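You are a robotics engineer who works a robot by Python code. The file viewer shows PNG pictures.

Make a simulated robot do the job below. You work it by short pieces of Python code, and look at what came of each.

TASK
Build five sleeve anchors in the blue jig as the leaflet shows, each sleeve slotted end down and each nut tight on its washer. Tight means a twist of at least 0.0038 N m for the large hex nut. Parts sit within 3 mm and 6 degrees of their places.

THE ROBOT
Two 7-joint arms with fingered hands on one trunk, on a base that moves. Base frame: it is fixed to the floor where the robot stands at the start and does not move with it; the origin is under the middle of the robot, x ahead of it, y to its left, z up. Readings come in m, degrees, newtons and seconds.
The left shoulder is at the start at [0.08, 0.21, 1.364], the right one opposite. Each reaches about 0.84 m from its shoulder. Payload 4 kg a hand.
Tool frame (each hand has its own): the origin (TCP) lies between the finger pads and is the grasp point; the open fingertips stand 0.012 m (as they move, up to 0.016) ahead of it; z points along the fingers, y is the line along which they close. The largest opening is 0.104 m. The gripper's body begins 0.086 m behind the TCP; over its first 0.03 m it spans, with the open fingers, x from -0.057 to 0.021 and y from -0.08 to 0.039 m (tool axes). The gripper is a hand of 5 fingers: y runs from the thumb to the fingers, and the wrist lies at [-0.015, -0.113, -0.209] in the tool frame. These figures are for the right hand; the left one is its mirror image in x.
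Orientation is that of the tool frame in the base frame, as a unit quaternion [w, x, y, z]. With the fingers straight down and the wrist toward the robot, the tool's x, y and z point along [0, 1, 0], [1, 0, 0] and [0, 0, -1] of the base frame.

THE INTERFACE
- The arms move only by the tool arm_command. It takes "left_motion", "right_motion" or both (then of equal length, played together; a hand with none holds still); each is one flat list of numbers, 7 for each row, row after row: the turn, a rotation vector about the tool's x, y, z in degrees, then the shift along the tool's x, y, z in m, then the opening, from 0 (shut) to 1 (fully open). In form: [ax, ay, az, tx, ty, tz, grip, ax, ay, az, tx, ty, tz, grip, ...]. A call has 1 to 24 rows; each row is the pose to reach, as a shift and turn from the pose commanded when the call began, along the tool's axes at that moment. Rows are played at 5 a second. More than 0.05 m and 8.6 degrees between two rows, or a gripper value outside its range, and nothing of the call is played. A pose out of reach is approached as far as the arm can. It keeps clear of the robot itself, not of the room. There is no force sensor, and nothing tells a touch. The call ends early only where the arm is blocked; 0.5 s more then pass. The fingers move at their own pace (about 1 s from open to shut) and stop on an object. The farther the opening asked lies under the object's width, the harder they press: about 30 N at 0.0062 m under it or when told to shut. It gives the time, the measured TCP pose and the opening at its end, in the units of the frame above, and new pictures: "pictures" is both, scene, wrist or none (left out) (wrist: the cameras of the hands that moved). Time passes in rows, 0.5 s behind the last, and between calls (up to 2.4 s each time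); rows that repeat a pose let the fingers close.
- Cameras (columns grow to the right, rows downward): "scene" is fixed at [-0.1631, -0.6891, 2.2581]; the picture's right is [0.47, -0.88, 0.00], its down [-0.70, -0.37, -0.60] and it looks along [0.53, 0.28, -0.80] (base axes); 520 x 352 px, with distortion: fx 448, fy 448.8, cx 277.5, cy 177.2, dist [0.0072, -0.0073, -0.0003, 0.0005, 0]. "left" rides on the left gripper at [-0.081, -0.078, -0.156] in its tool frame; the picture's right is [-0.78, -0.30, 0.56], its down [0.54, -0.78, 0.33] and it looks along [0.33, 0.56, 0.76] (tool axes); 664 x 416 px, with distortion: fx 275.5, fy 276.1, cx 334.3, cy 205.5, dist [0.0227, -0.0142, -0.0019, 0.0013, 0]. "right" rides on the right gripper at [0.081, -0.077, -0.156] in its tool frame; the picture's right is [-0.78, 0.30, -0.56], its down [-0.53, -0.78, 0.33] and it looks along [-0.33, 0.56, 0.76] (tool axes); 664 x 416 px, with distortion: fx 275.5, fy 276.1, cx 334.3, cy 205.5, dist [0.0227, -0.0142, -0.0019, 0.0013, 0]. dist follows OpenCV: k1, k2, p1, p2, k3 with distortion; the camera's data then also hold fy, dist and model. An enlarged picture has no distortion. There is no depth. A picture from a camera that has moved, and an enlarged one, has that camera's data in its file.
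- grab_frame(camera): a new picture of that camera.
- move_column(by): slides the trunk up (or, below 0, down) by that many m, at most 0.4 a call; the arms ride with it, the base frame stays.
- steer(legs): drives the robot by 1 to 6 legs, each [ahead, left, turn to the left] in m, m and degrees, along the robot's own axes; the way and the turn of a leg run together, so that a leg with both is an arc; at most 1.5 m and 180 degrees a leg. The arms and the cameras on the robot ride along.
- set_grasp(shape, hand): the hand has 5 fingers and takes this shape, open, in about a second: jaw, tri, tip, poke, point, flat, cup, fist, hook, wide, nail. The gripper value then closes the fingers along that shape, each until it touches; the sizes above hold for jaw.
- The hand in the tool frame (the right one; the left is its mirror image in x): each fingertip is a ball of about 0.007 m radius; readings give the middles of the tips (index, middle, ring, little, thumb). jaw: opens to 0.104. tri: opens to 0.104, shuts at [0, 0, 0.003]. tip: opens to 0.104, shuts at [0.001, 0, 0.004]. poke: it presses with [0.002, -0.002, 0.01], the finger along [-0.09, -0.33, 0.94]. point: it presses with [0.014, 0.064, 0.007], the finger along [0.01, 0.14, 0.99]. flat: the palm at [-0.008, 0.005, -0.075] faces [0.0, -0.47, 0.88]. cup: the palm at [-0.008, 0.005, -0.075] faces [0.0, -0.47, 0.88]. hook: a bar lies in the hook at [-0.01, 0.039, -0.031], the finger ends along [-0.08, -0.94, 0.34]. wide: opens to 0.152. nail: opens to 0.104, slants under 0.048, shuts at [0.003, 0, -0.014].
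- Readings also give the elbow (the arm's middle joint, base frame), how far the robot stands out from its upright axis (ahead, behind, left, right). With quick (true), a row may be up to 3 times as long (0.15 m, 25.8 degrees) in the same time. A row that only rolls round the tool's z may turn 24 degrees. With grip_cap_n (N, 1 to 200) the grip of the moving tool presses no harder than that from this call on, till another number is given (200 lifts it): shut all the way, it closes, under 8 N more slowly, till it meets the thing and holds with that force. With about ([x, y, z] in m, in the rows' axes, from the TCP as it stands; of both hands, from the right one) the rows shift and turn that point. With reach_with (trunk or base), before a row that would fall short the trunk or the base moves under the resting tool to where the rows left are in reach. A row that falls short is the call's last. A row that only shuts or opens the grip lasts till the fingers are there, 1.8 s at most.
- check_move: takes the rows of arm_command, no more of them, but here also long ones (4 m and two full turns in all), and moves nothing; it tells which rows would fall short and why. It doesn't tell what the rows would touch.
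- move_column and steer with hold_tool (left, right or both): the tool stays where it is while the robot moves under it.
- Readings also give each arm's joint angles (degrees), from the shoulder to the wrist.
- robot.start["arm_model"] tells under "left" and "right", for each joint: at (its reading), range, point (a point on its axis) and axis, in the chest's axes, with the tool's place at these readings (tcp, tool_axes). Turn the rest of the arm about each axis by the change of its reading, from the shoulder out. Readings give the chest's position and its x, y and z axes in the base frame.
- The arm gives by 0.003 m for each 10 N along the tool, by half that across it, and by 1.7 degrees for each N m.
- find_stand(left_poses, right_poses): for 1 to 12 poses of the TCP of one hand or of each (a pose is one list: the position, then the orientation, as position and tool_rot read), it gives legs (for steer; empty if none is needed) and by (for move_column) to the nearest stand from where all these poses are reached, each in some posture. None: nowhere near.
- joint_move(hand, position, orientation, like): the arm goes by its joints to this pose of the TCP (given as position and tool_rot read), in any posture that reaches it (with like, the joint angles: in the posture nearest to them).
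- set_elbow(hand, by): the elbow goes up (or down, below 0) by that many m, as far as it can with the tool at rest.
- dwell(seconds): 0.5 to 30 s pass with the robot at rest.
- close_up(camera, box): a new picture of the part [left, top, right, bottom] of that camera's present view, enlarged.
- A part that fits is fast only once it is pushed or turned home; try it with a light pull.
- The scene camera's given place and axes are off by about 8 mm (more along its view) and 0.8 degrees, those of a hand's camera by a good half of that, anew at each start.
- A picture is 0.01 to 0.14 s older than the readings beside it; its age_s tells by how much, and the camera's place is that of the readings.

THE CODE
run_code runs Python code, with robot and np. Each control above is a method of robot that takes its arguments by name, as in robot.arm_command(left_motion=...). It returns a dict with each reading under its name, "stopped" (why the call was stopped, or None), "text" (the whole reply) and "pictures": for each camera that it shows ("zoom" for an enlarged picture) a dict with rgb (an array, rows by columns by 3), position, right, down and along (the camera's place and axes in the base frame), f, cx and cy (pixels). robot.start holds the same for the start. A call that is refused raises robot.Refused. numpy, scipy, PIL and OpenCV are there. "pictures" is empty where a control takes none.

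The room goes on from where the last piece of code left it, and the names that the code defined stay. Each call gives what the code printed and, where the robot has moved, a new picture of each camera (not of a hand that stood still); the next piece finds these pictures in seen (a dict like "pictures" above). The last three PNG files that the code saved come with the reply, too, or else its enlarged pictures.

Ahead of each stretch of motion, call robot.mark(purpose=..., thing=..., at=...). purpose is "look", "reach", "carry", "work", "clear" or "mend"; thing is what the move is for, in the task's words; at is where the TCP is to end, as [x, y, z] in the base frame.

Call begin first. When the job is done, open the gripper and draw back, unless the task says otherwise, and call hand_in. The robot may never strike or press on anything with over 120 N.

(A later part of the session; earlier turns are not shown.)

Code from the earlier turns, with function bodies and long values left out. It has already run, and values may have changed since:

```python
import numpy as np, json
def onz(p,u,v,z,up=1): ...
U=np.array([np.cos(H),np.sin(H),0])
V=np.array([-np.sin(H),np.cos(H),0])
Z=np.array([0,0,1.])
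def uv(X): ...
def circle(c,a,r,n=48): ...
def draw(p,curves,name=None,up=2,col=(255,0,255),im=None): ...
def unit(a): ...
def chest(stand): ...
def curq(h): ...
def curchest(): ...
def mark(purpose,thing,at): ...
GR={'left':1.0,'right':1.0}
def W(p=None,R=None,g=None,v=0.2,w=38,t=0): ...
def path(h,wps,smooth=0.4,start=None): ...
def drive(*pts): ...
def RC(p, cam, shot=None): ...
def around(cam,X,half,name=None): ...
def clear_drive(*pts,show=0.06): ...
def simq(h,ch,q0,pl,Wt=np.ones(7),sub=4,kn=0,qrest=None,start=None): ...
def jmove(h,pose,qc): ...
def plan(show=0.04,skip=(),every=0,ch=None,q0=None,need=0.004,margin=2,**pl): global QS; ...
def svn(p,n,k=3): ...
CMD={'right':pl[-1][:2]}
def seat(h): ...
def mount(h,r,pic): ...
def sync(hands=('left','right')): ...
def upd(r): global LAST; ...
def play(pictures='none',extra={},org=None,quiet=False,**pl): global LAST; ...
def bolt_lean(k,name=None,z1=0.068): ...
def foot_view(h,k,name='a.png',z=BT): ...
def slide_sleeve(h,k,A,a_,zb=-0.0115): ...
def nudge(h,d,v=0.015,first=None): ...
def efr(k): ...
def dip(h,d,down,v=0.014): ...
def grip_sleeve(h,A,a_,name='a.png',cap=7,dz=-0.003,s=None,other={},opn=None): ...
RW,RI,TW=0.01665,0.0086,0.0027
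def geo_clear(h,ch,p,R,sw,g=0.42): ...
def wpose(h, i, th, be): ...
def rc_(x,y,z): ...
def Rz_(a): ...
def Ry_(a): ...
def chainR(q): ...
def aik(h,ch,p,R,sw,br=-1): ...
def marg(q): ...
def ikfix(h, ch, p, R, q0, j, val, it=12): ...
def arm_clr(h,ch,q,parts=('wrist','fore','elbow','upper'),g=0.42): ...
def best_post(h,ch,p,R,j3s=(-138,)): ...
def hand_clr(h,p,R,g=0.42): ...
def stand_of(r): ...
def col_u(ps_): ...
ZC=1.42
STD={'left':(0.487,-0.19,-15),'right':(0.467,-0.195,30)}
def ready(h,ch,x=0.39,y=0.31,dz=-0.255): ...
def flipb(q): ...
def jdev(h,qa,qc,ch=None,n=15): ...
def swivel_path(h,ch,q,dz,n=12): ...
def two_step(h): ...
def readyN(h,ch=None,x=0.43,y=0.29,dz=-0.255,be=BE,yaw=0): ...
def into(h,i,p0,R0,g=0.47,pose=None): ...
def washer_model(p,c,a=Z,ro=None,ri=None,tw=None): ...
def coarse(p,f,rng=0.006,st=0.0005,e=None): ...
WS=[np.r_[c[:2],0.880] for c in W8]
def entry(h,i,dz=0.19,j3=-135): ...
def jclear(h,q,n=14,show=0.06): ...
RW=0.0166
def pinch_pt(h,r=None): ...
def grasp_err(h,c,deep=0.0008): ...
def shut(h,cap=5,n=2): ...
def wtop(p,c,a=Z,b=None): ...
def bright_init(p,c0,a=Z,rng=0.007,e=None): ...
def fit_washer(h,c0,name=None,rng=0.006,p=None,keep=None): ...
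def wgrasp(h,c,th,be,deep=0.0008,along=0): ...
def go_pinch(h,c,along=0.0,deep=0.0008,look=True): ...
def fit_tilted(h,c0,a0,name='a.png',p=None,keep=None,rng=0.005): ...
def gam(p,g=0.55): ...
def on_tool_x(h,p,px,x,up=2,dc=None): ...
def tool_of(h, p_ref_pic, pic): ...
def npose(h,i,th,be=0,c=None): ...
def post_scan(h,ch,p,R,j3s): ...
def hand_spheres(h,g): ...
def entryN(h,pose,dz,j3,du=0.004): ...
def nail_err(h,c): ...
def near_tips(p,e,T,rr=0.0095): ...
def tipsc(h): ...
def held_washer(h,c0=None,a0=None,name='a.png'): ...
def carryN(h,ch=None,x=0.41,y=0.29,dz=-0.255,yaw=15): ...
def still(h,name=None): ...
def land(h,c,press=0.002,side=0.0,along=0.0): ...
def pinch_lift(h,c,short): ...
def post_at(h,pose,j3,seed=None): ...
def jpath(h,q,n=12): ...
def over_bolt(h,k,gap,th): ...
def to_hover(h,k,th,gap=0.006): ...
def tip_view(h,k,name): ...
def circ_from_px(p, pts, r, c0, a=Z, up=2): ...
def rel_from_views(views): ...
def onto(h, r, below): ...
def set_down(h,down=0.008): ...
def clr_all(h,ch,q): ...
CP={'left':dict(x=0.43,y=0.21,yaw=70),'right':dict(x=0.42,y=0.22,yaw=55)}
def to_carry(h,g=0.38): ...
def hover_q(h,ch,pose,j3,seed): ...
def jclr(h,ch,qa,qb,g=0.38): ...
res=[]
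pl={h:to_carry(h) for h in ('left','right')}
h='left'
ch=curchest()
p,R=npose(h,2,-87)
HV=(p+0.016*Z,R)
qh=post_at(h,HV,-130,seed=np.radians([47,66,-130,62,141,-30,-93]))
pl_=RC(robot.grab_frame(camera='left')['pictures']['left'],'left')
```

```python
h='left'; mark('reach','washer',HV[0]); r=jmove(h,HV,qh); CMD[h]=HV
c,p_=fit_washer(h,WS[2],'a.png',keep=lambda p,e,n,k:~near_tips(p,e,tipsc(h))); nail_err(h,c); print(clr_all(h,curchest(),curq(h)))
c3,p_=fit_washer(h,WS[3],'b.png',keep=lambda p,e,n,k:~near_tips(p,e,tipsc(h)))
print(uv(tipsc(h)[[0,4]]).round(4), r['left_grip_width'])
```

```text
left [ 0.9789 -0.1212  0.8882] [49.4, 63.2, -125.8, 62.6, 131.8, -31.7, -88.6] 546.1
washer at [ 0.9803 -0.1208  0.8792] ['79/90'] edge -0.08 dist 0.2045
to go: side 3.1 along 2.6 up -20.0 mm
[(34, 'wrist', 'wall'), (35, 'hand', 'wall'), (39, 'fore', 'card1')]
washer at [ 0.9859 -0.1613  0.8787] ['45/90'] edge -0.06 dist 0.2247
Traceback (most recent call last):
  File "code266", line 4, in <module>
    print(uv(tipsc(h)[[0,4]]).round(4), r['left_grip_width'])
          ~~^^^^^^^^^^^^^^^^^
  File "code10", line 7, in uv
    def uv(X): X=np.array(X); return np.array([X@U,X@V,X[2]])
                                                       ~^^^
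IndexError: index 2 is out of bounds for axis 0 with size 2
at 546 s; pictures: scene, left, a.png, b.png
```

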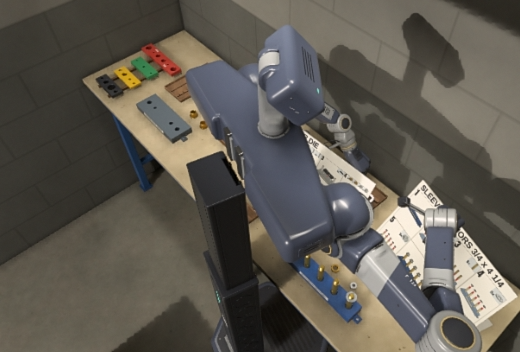

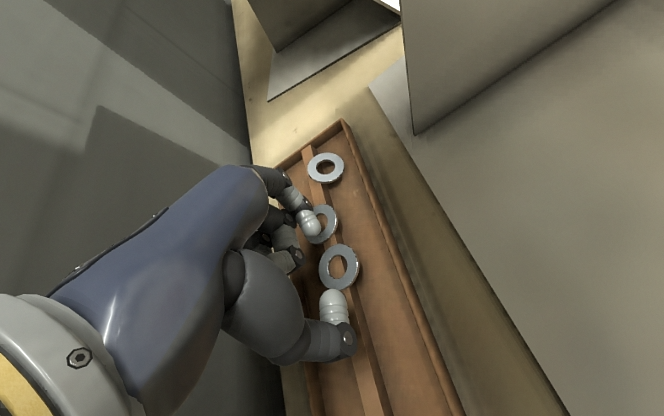

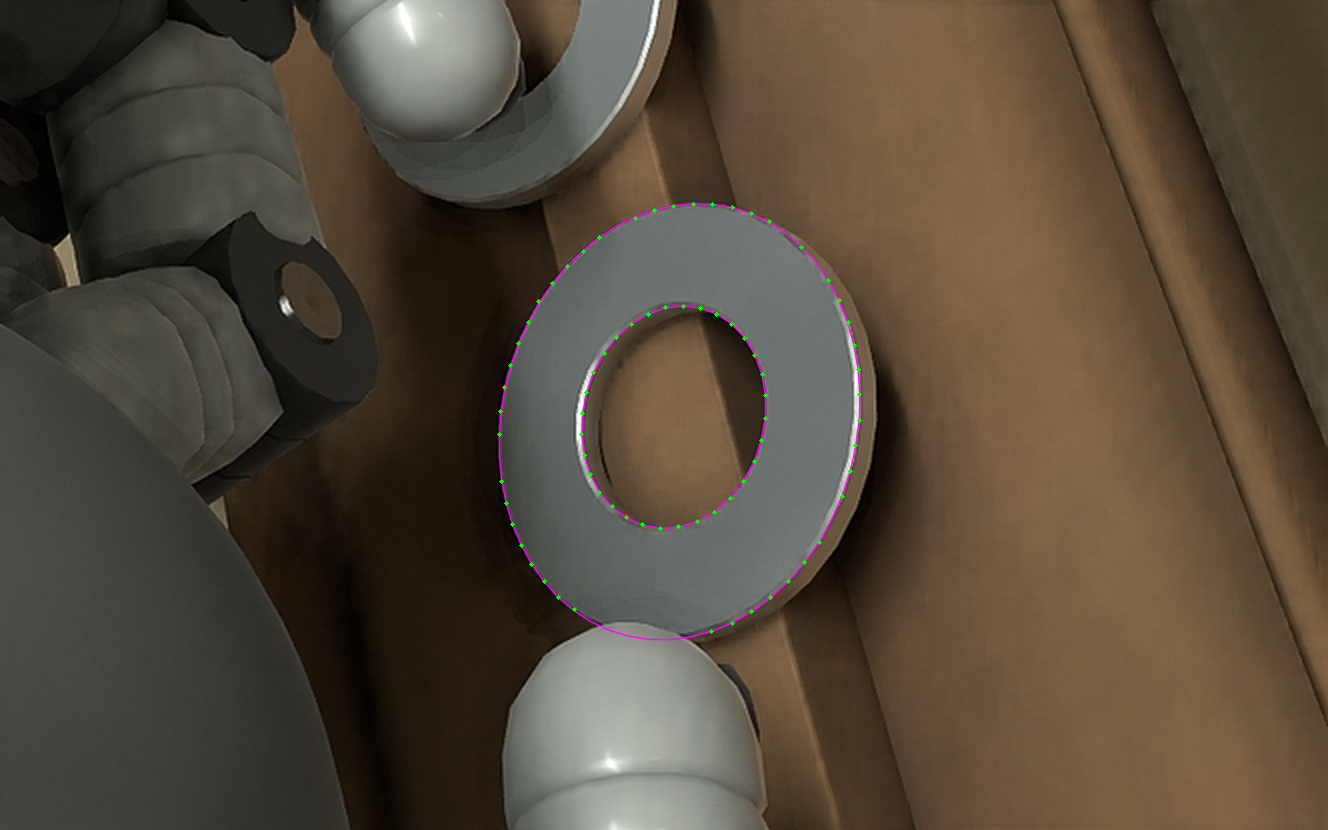

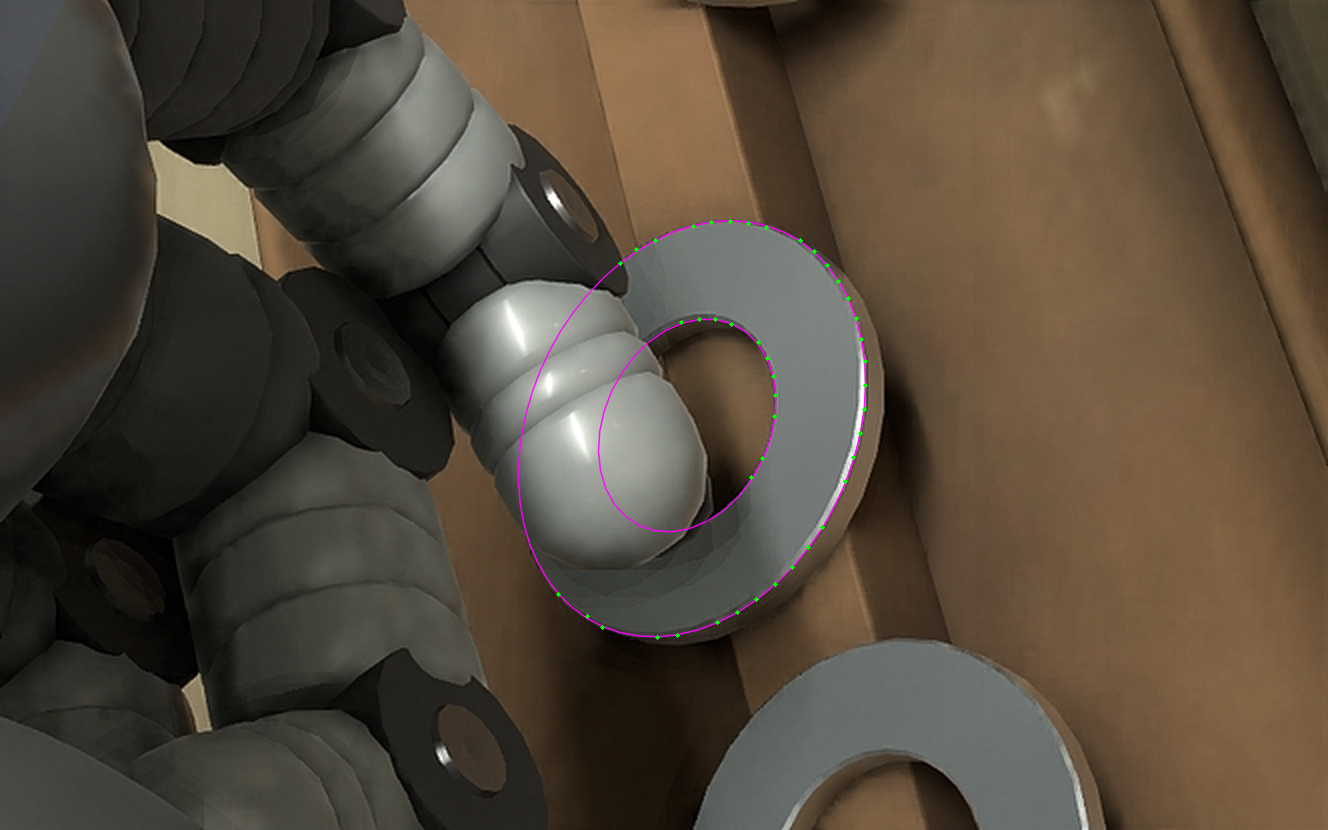

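```python
def land(h,c,press=0.002,side=0.0,along=0.0,g=None):
    d=nail_err(h,c); p,R=CMD[h]; y=unit(R[:,1]*[1,1,0]); e=np.cross(y,Z); e*=np.sign(e@R[:,0]); d=d+side*e+along*y
    pl=path(h,[W(p+d*[1,1,0]+0.55*d[2]*Z,g=g,v=0.03),W(p+d-press*Z,v=0.02)],start=(p,R,GR[h]))
    r=play(**{h:pl},org=CMD); print(r[h+'_fingertips'])
    c2,_=fit_washer(h,c,'a.png',rng=0.004,keep=lambda p,e,n,k:~near_tips(p,e,tipsc(h))); d2=nail_err(h,c2); print('short by %.1f mm'%((press-d2[2])*1000)); return c2,press-d2[2]
h='left'; c2,short=land(h,c,along=-0.0005,g=0.345)
svn(RC(around(h,[c2,WS[3]],0.025),h),'b.png',2)
```

```text
to go: side 3.1 along 2.6 up -20.0 mm
left at [ 0.9826 -0.1233  0.8704] off mm [-0.7 -0.9  3.6] raw off [-0.2 -1.7  4.1] deg 0.48 w 0.0364 q [48.0, 59.2, -123.1, 57.0, 131.6, -33.5, -91.8] elbow [0.826 0.149 1.282]
[[-0.0024, 0.024, -0.015], [0.0087, -0.0035, -0.047], [0.0244, -0.007, -0.0547], [0.0359, -0.0078, -0.0621], [-0.0007, -0.0256, -0.0144]]
washer at [ 0.9803 -0.1197  0.8794] ['73/90'] edge -0.09 dist 0.1871
to go: side -0.3 along -0.7 up -2.0 mm
short by 4.0 mm
at 548 s; pictures: scene, left, a.png, b.png
```

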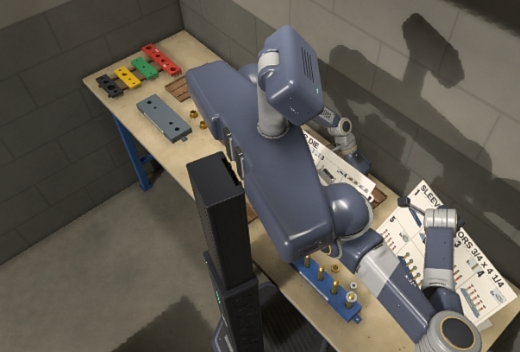

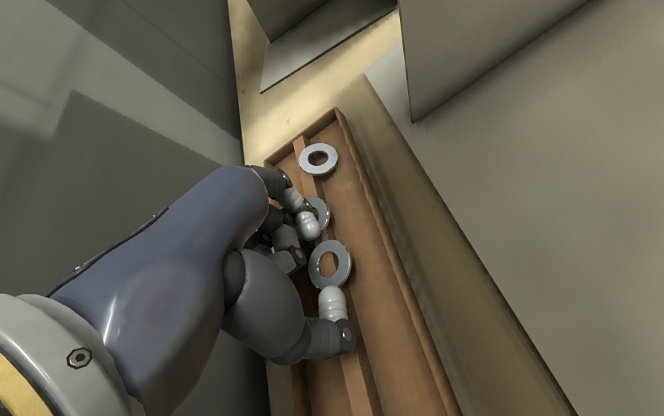

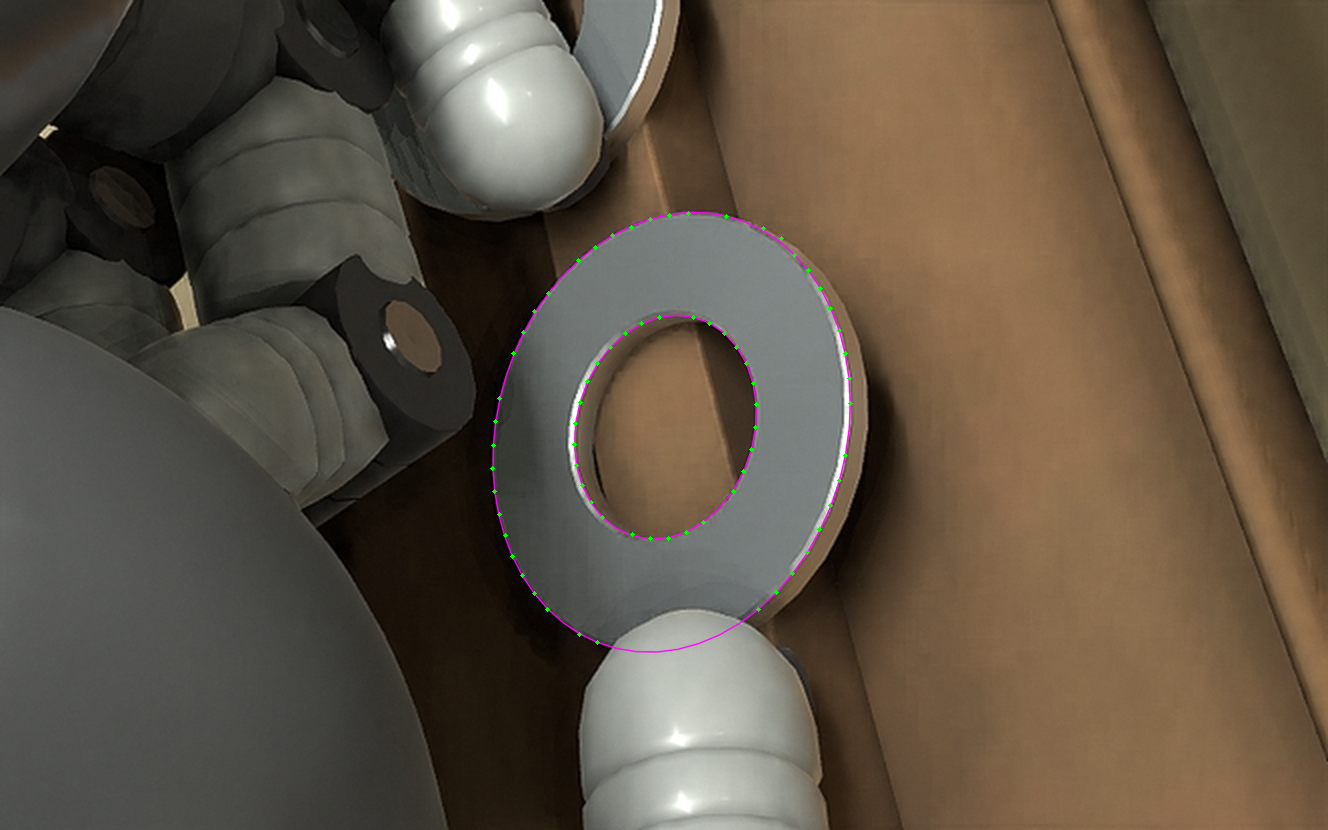

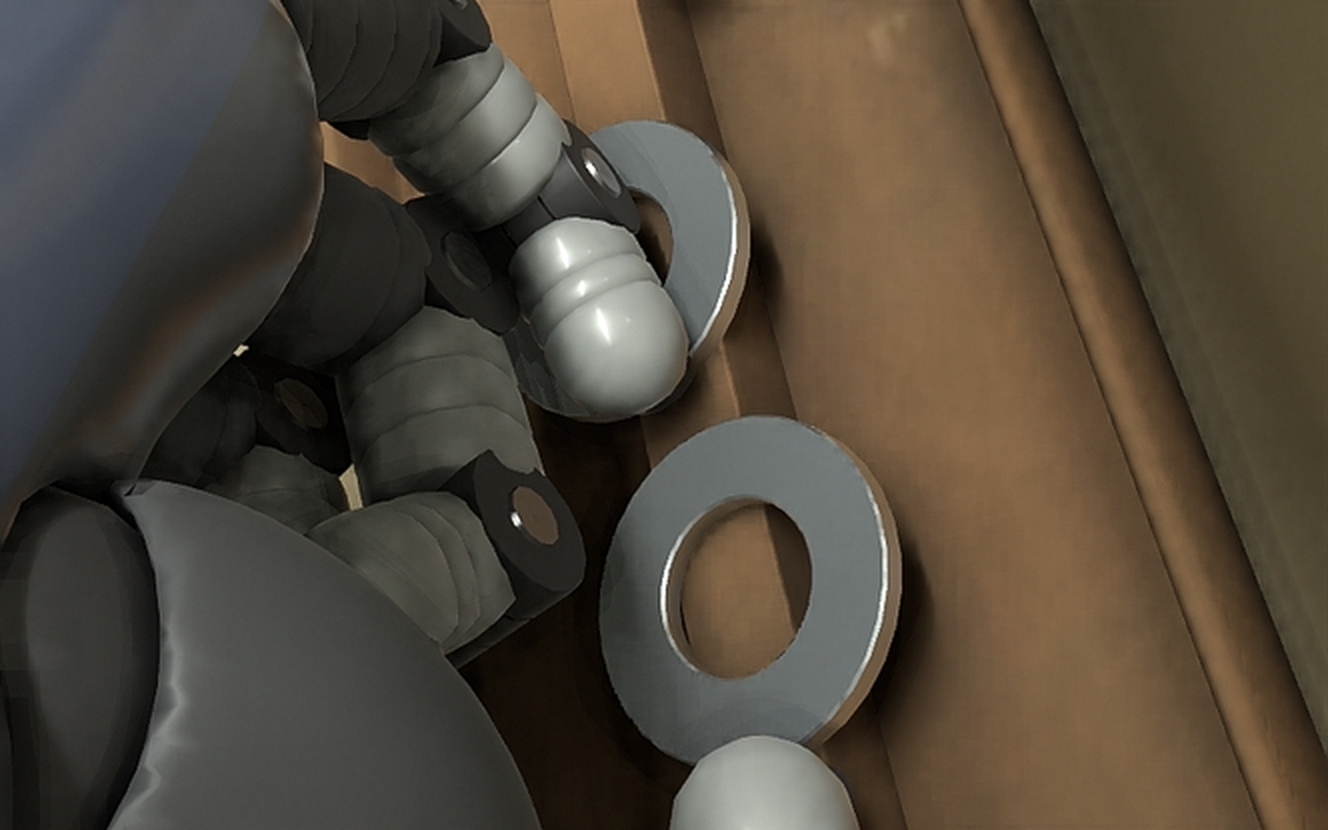

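```python
h='left'; T=tipsc(h)
c3b,p3=fit_washer(h,c3,'b.png',rng=0.003,keep=lambda p,e,n,k:~near_tips(p,e,tipsc(h)))
for j in (0,4): print(j,'from w2',(uv(T[j]-c2)*1000).round(1),'from w3',(uv(T[j]-c3b)*1000).round(1))
pz=RC(around(h,[T[0]-0.005*Z],0.012),h); draw(gam(pz),[circle(c2,Z,RW),circle(c3b,Z,RW),circle(c3b-TW*Z,Z,RW),circle(T[0],pz['along'],0.007)],'a.png')
pz=RC(around(h,[T[4]-0.005*Z],0.014),h); draw(gam(pz),[circle(c2,Z,RW),circle(c2-TW*Z,Z,RW),circle(T[4],pz['along'],0.007)],'c.png')
```

```text
washer at [ 0.9814 -0.1547  0.884 ] ['25/90'] edge 0.42 dist 0.1998
0 from w2 [  0.6 -25.1   7.9] from w3 [-0.5  9.9  3.2]
4 from w2 [-0.3 24.5  6.9] from w3 [-1.4 59.5  2.2]
at 548 s; pictures: b.png, a.png, c.png
```

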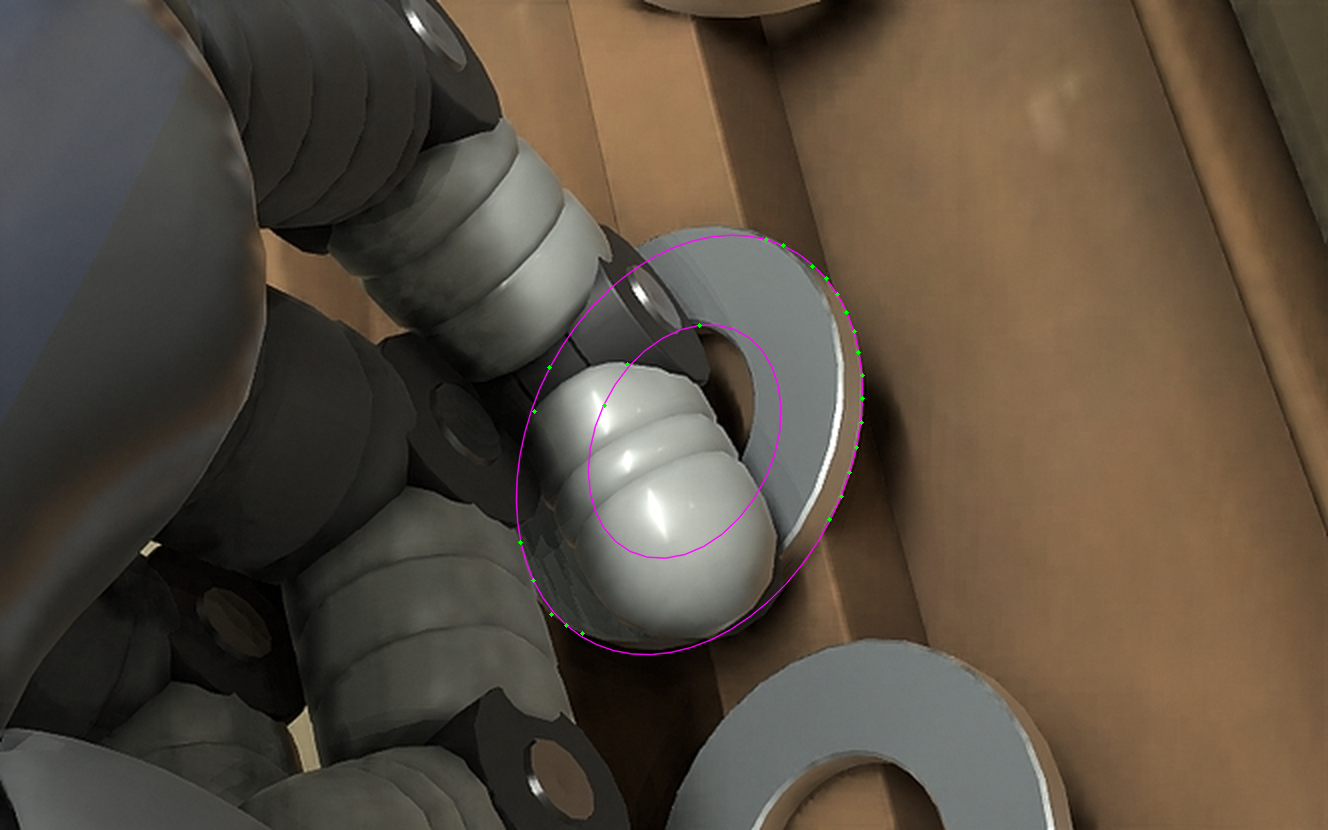

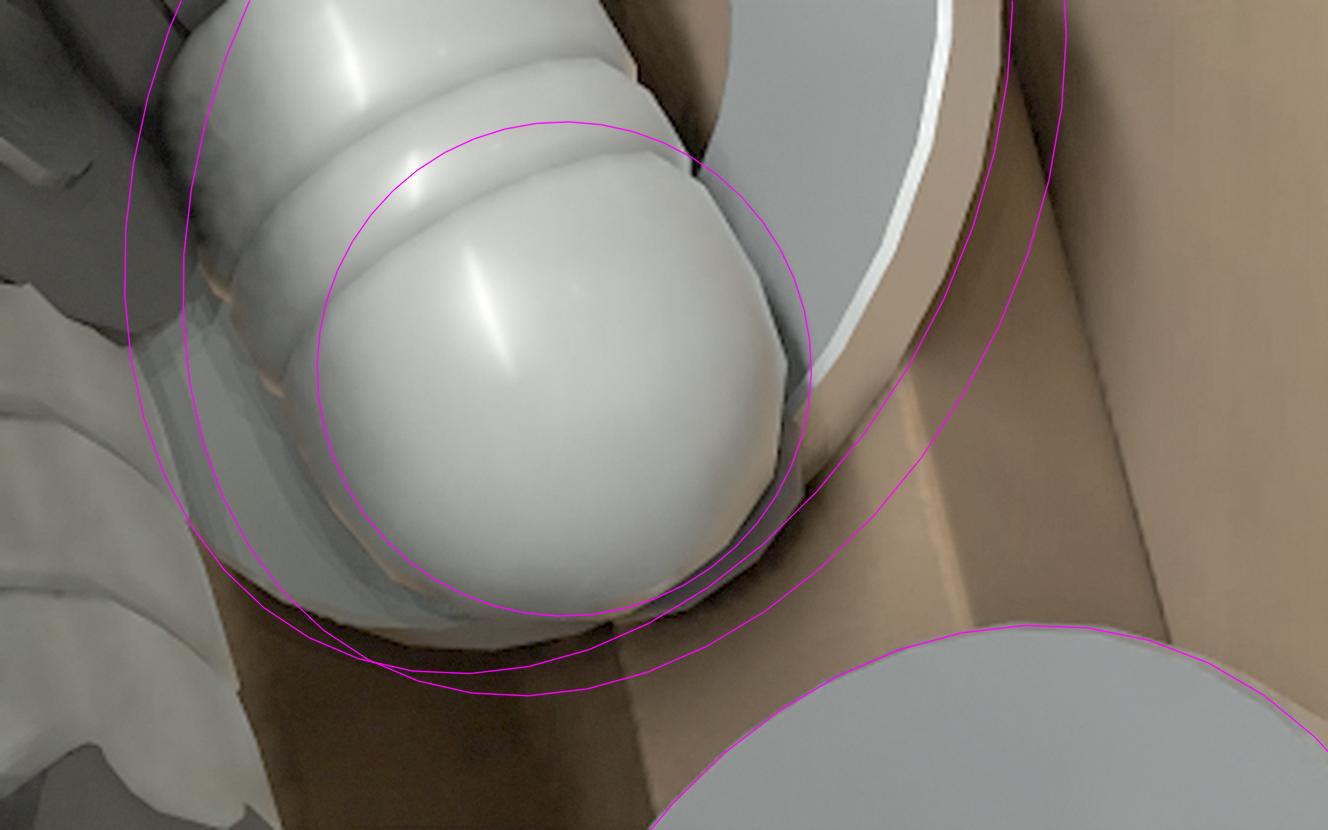

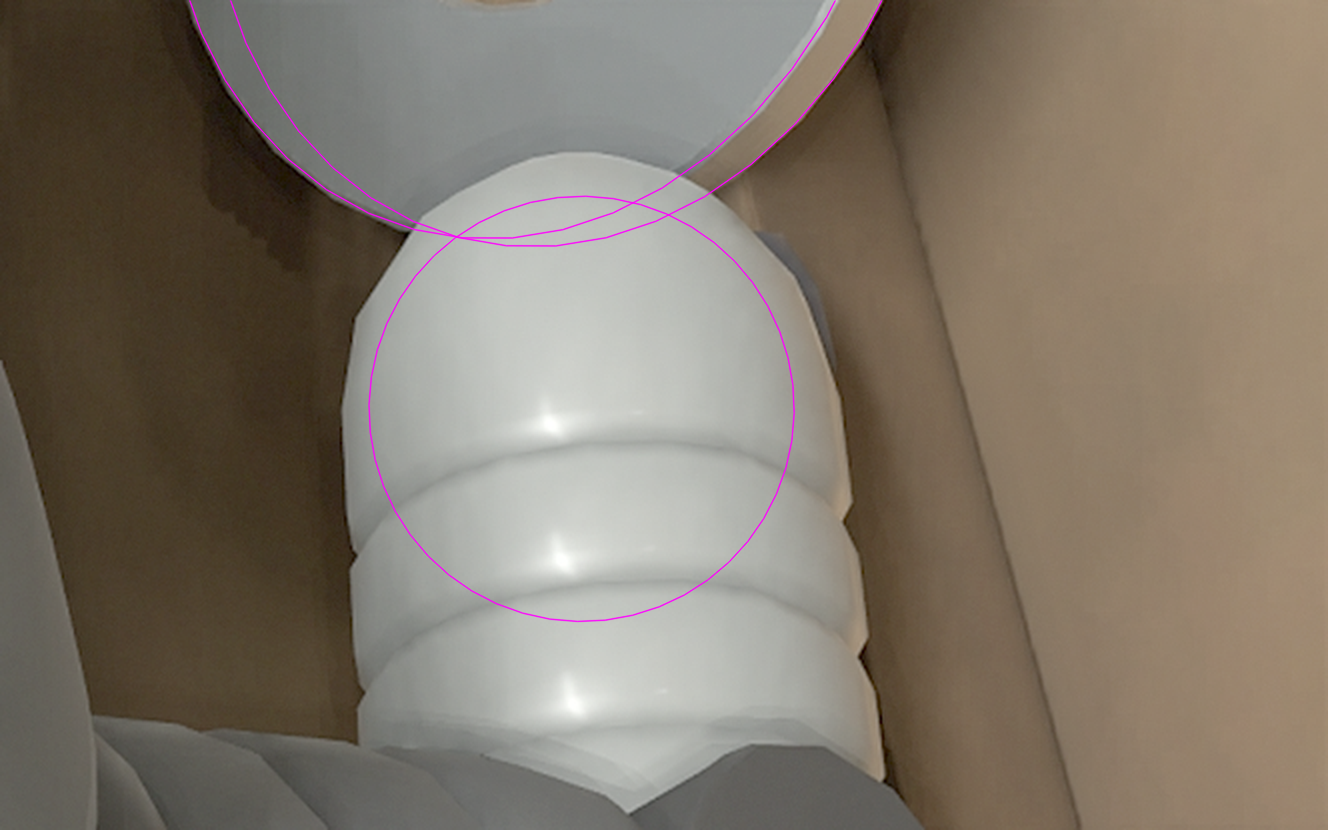

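```python
pz=RC(around(h,[T[0]-0.005*Z],0.012),h)
for px in [(625,620),(690,608),(760,555),(803,497),(800,420)]:
    print(px,[(uv(onz(pz,*px,c2[2]+dz,2)-c2)*1000).round(1)[:2].tolist() for dz in (0.0003,-0.0007,-0.0017,-0.0027)])
print('w3 edge')
for px in [(400,625),(480,630),(830,370),(935,170)]:
    print(px,(uv(onz(pz,*px,c2[2],2)-c2)*1000).round(1))
pz=RC(around(h,[T[4]-0.005*Z],0.014),h)
for px in [(758,232),(785,238),(820,300),(835,360)]:
    print(px,[(uv(onz(pz,*px,c2[2]+dz,2)-c2)*1000).round(1)[:2].tolist() for dz in (0.0003,-0.0007,-0.0017,-0.0027)])
print('rail edges',[(uv(onz(pz,*px,c2[2]-TW,2)-c2)*1000).round(1) for px in [(748,200)]])
```

```text
(625, 620) [[5.4, -21.6], [6.1, -22.2], [6.7, -22.8], [7.3, -23.4]]
(690, 608) [[3.2, -20.8], [3.8, -21.4], [4.4, -22.0], [5.0, -22.6]]
(760, 555) [[0.4, -21.1], [1.0, -21.7], [1.6, -22.4], [2.2, -23.0]]
(803, 497) [[-1.4, -22.1], [-0.9, -22.7], [-0.3, -23.3], [0.3, -23.9]]
(800, 420) [[-2.0, -24.4], [-1.4, -25.0], [-0.8, -25.6], [-0.3, -26.3]]
w3 edge
(400, 625) [ 13.4 -25.6   0. ]
(480, 630) [ 10.6 -24.    0. ]
(830, 370) [ -3.2 -25.5   0. ]
(935, 170) [ -8.4 -29.6   0. ]
(758, 232) [[-4.7, 19.5], [-4.2, 19.2], [-3.6, 18.9], [-3.0, 18.5]]
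(785, 238) [[-5.7, 20.1], [-5.1, 19.8], [-4.6, 19.5], [-4.0, 19.1]]
(820, 300) [[-6.3, 22.5], [-5.8, 22.2], [-5.2, 21.9], [-4.7, 21.6]]
(835, 360) [[-6.3, 24.6], [-5.7, 24.3], [-5.2, 24.0], [-4.6, 23.7]]
rail edges [array([-3. , 17.4, -2.7])]
at 548 s; pictures: 1226_zoom.png, 1228_zoom.png
```

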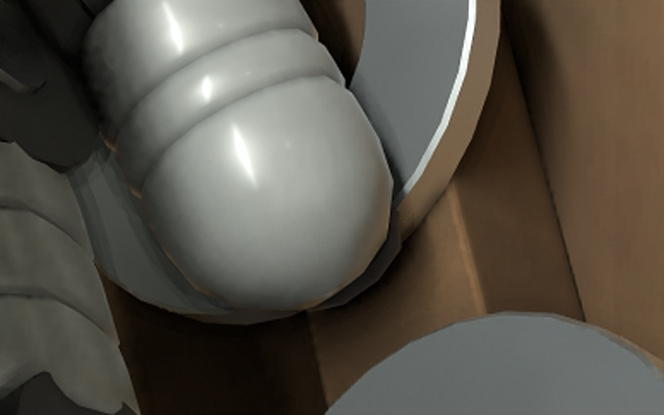

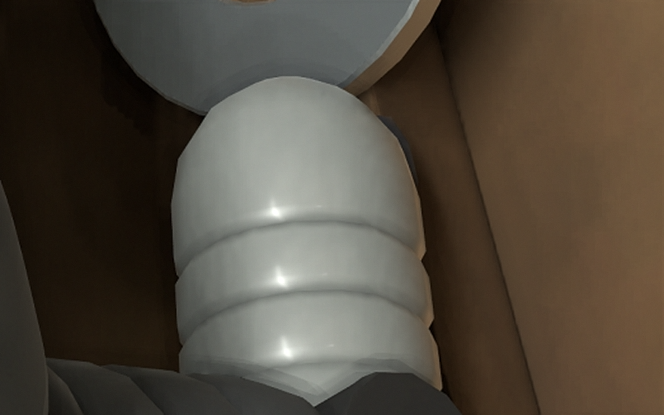

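```python
h='left'; p,R=CMD[h]; d=0.0030*V-0.0008*U
pl=path(h,[W(p+0.004*Z+0.2*d,v=0.016),W(p+0.004*Z+d,v=0.012),W(p+d,v=0.014)],start=(p,R,GR[h]),smooth=0.3)
mark('reach','washer',pl[-1][0]); r=play(**{h:pl},org=CMD); print(r['left_fingertips'])
c2,_=fit_washer(h,c2,'b.png',rng=0.003,keep=lambda p,e,n,k:~near_tips(p,e,tipsc(h))); d2=nail_err(h,c2); T=tipsc(h)
for j in (0,4): print(j,'from w2',(uv(T[j]-c2)*1000).round(1))
pz=RC(around(h,[T[0]-0.005*Z],0.012),h); draw(gam(pz),[circle(c2,Z,RW)],'a.png')
```

```text
left at [ 0.9834 -0.1215  0.8712] off mm [ 1.  -2.1  4.4] raw off [-0.8 -1.8  5.3] deg 0.65 w 0.0364 q [48.6, 59.1, -122.8, 57.1, 131.3, -34.1, -92.1] elbow [0.826 0.15  1.275]
[[-0.0022, 0.0264, -0.0143], [0.0087, -0.0035, -0.047], [0.0244, -0.007, -0.0547], [0.0359, -0.0078, -0.0621], [-0.0007, -0.0256, -0.0144]]
washer at [ 0.9816 -0.1202  0.8785] ['83/90'] edge -0.08 dist 0.1894
to go: side -0.0 along 1.6 up -3.6 mm
0 from w2 [  0.5 -25.2   8.9]
4 from w2 [-0.7 26.8  8.4]
at 549 s; pictures: scene, b.png, a.png
```

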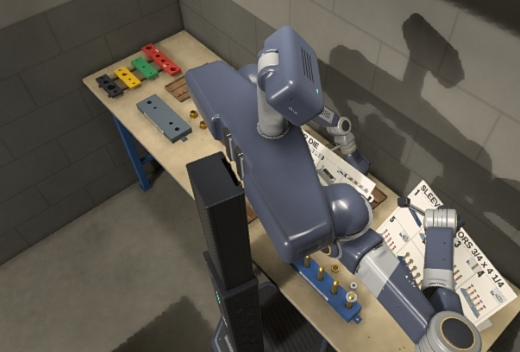

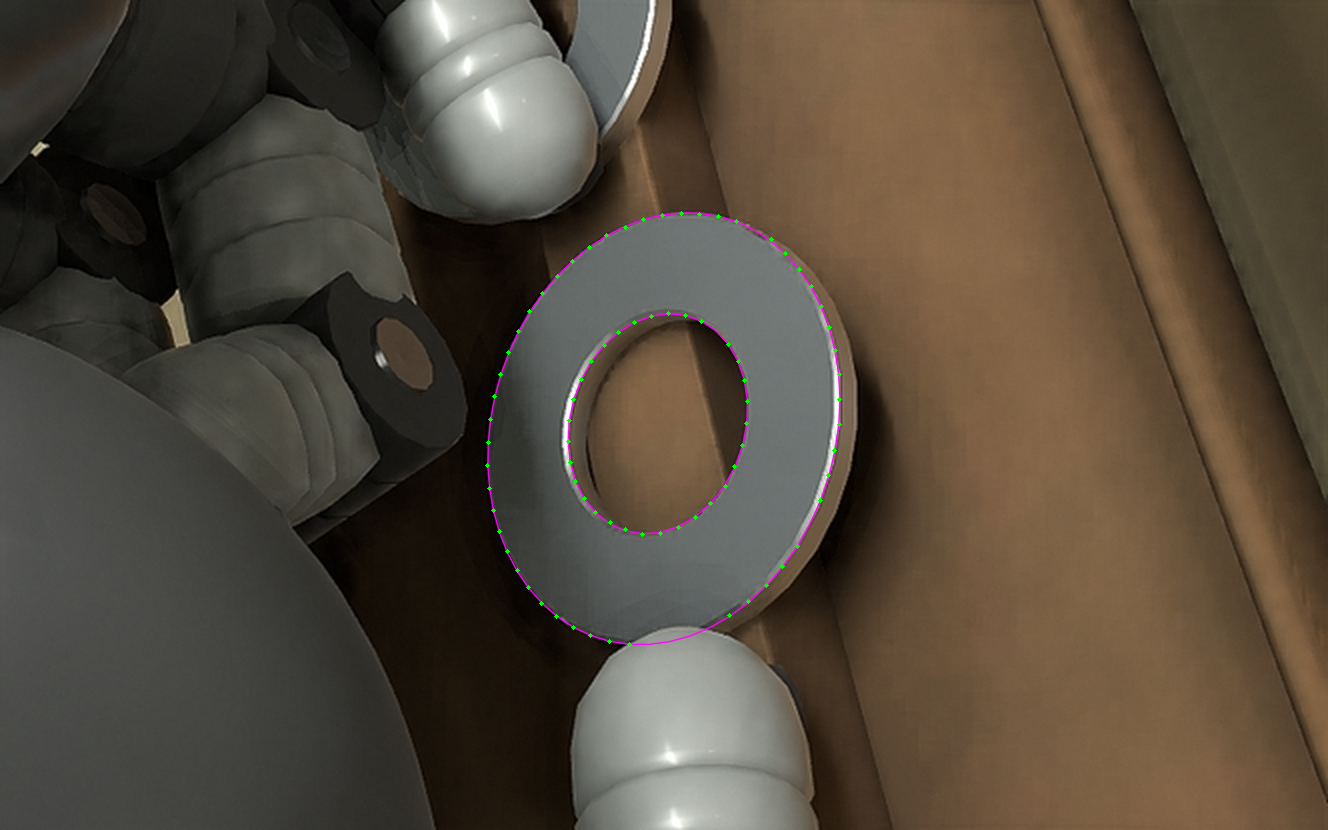

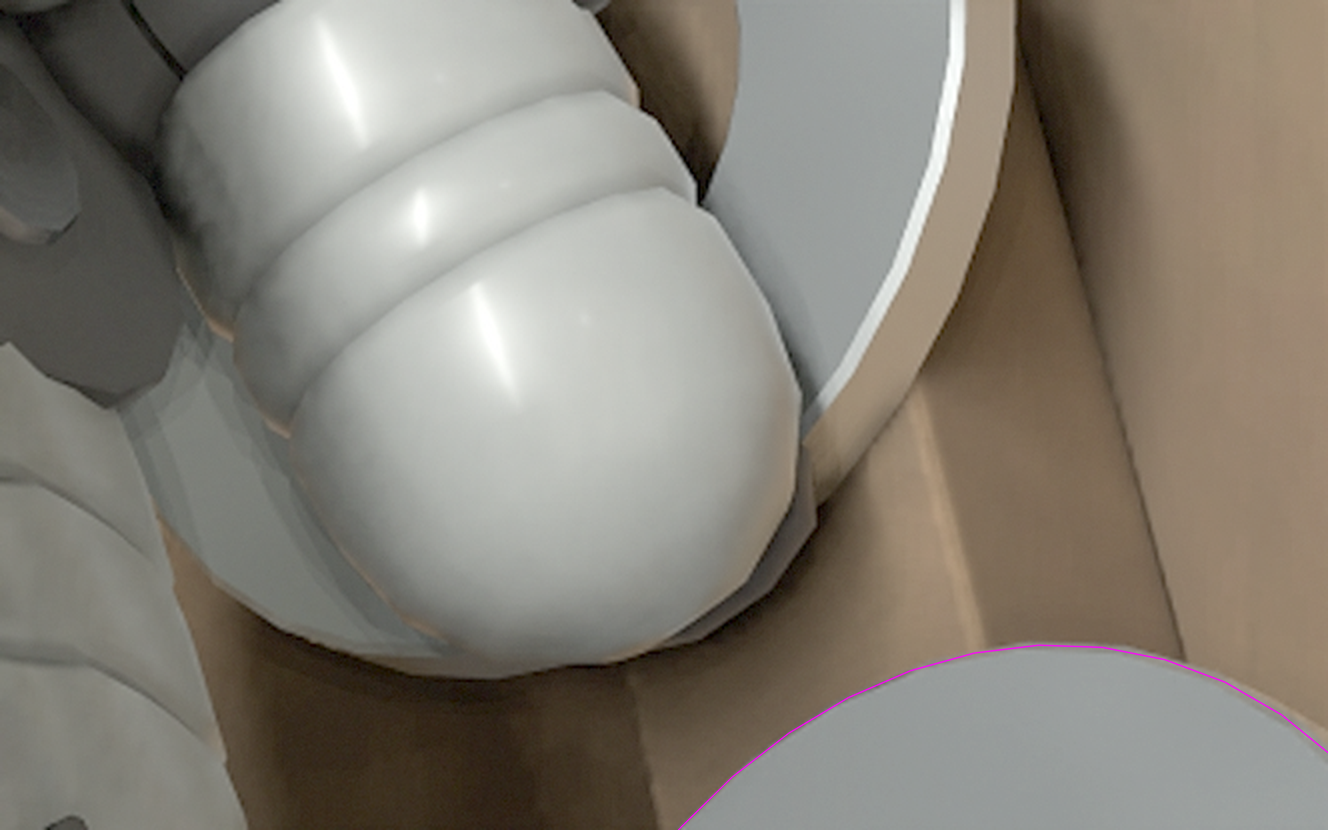

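```python
h='left'; p,R=CMD[h]
pl=path(h,[W(p+0.0075*Z,v=0.02)],start=(p,R,GR[h]),smooth=0.2)
mark('mend','washer',pl[-1][0]); r=play(**{h:pl},org=CMD); print(r['left_fingertips'])
c2,_=fit_washer(h,c2,'b.png',rng=0.003,keep=lambda p,e,n,k:~near_tips(p,e,tipsc(h))); d2=nail_err(h,c2); T=tipsc(h)
for j in (0,4): print(j,'from w2',(uv(T[j]-c2)*1000).round(1))
pz=RC(around(h,[T[0]-0.005*Z],0.012),h); draw(gam(pz),[circle(c2,Z,RW)],'a.png')
```

```text
left at [ 0.9822 -0.12    0.8748] off mm [-0.3 -0.6  0.5] raw off [ 0.1 -0.5  1. ] deg 0.17 w 0.0357 q [48.9, 60.1, -123.6, 58.5, 130.6, -33.4, -90.6] elbow [0.828 0.154 1.284]
[[-0.001, 0.0257, -0.0132], [0.0087, -0.0035, -0.047], [0.0244, -0.007, -0.0547], [0.0359, -0.0078, -0.0621], [-0.0015, -0.0259, -0.0151]]
washer at [ 0.9804 -0.1209  0.8803] ['79/90'] edge -0.08 dist 0.1919
to go: side -0.0 along 3.7 up -5.6 mm
0 from w2 [  1.5 -22.4   9.5]
4 from w2 [-1.5 29.1 11.3]
at 550 s; pictures: scene, b.png, a.png
```

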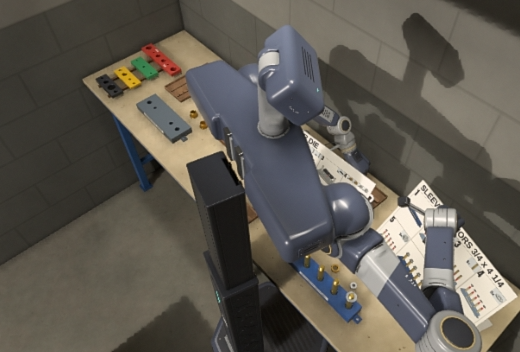

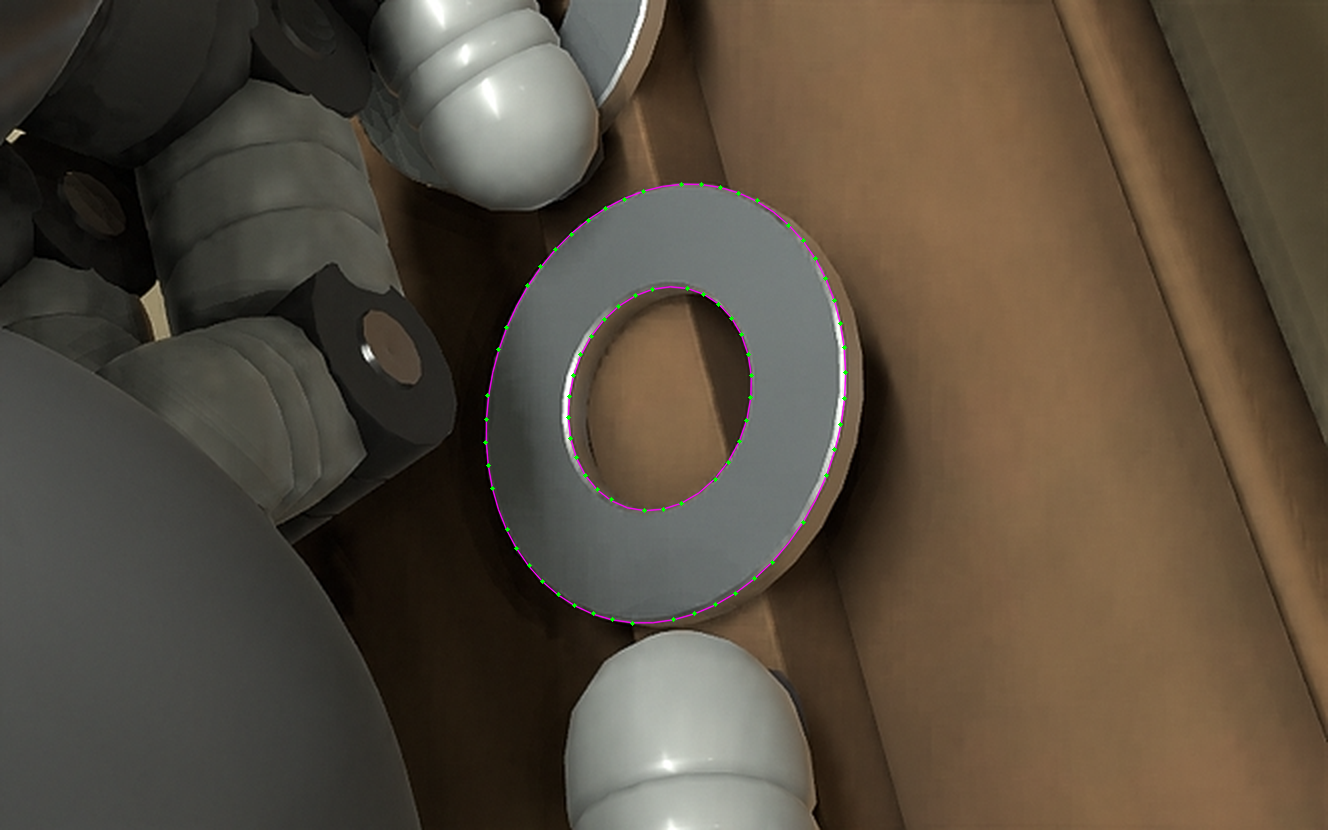

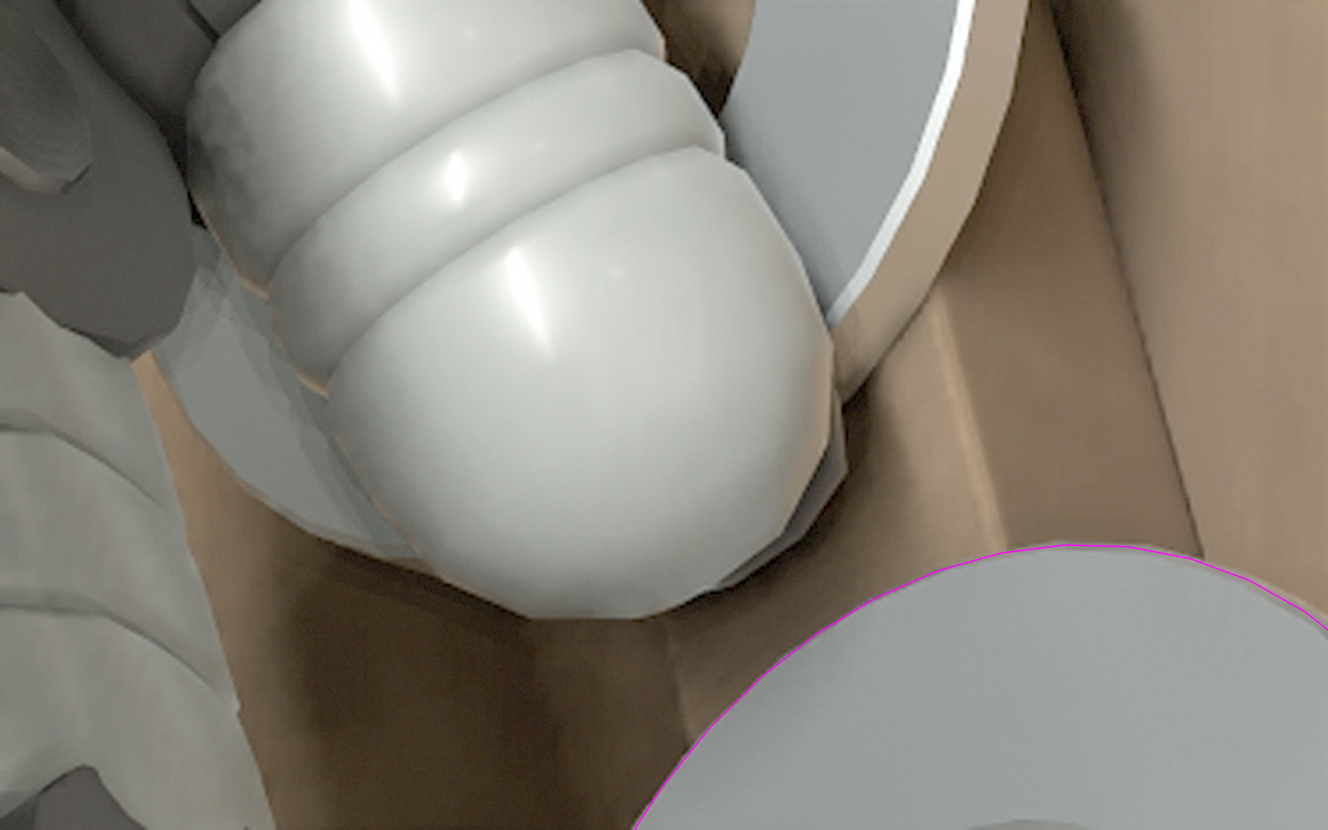

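```python
h='left'; p,R=CMD[h]; c_old=c2.copy()
pl=path(h,[W(p-0.0019*Z,v=0.008),W(p-0.0022*Z+0.002*V,g=0.28,t=0.5)],start=(p,R,GR[h]),smooth=0.2)
mark('work','washer',pl[-1][0]); r=play(**{h:pl},org=CMD); print(r['left_fingertips'])
c2,_=fit_washer(h,c2+0.002*V,'b.png',rng=0.004,keep=lambda p,e,n,k:~near_tips(p,e,tipsc(h))); d2=nail_err(h,c2); T=tipsc(h); print((uv(c2-c_old)*1000).round(1))
for j in (0,4): print(j,'from w2',(uv(T[j]-c2)*1000).round(1))
pz=RC(around(h,[T[0]-0.005*Z],0.012),h); draw(gam(pz),[circle(c2,Z,RW)],'a.png')
```

```text
left at [ 0.981  -0.1185  0.8738] off mm [-1.5 -1.1  1.6] raw off [-0.3  0.1 -0.7] deg 0.17 w 0.0288 q [48.9, 60.2, -124.3, 58.4, 131.7, -33.2, -91.5] elbow [0.828 0.152 1.28 ]
[[-0.0021, 0.0209, -0.0139], [0.0087, -0.0035, -0.047], [0.0248, -0.0071, -0.0559], [0.0359, -0.0078, -0.0621], [-0.0022, -0.0221, -0.0146]]
washer at [ 0.9799 -0.1213  0.8804] ['66/90'] edge -0.09 dist 0.1919
to go: side 0.6 along 5.6 up -4.3 mm
[-0.5 -0.4  0.2]
0 from w2 [ -0.5 -15.8   8.9]
4 from w2 [-2.8 27.1  9.6]
at 552 s; pictures: scene, left, b.png, a.png
```

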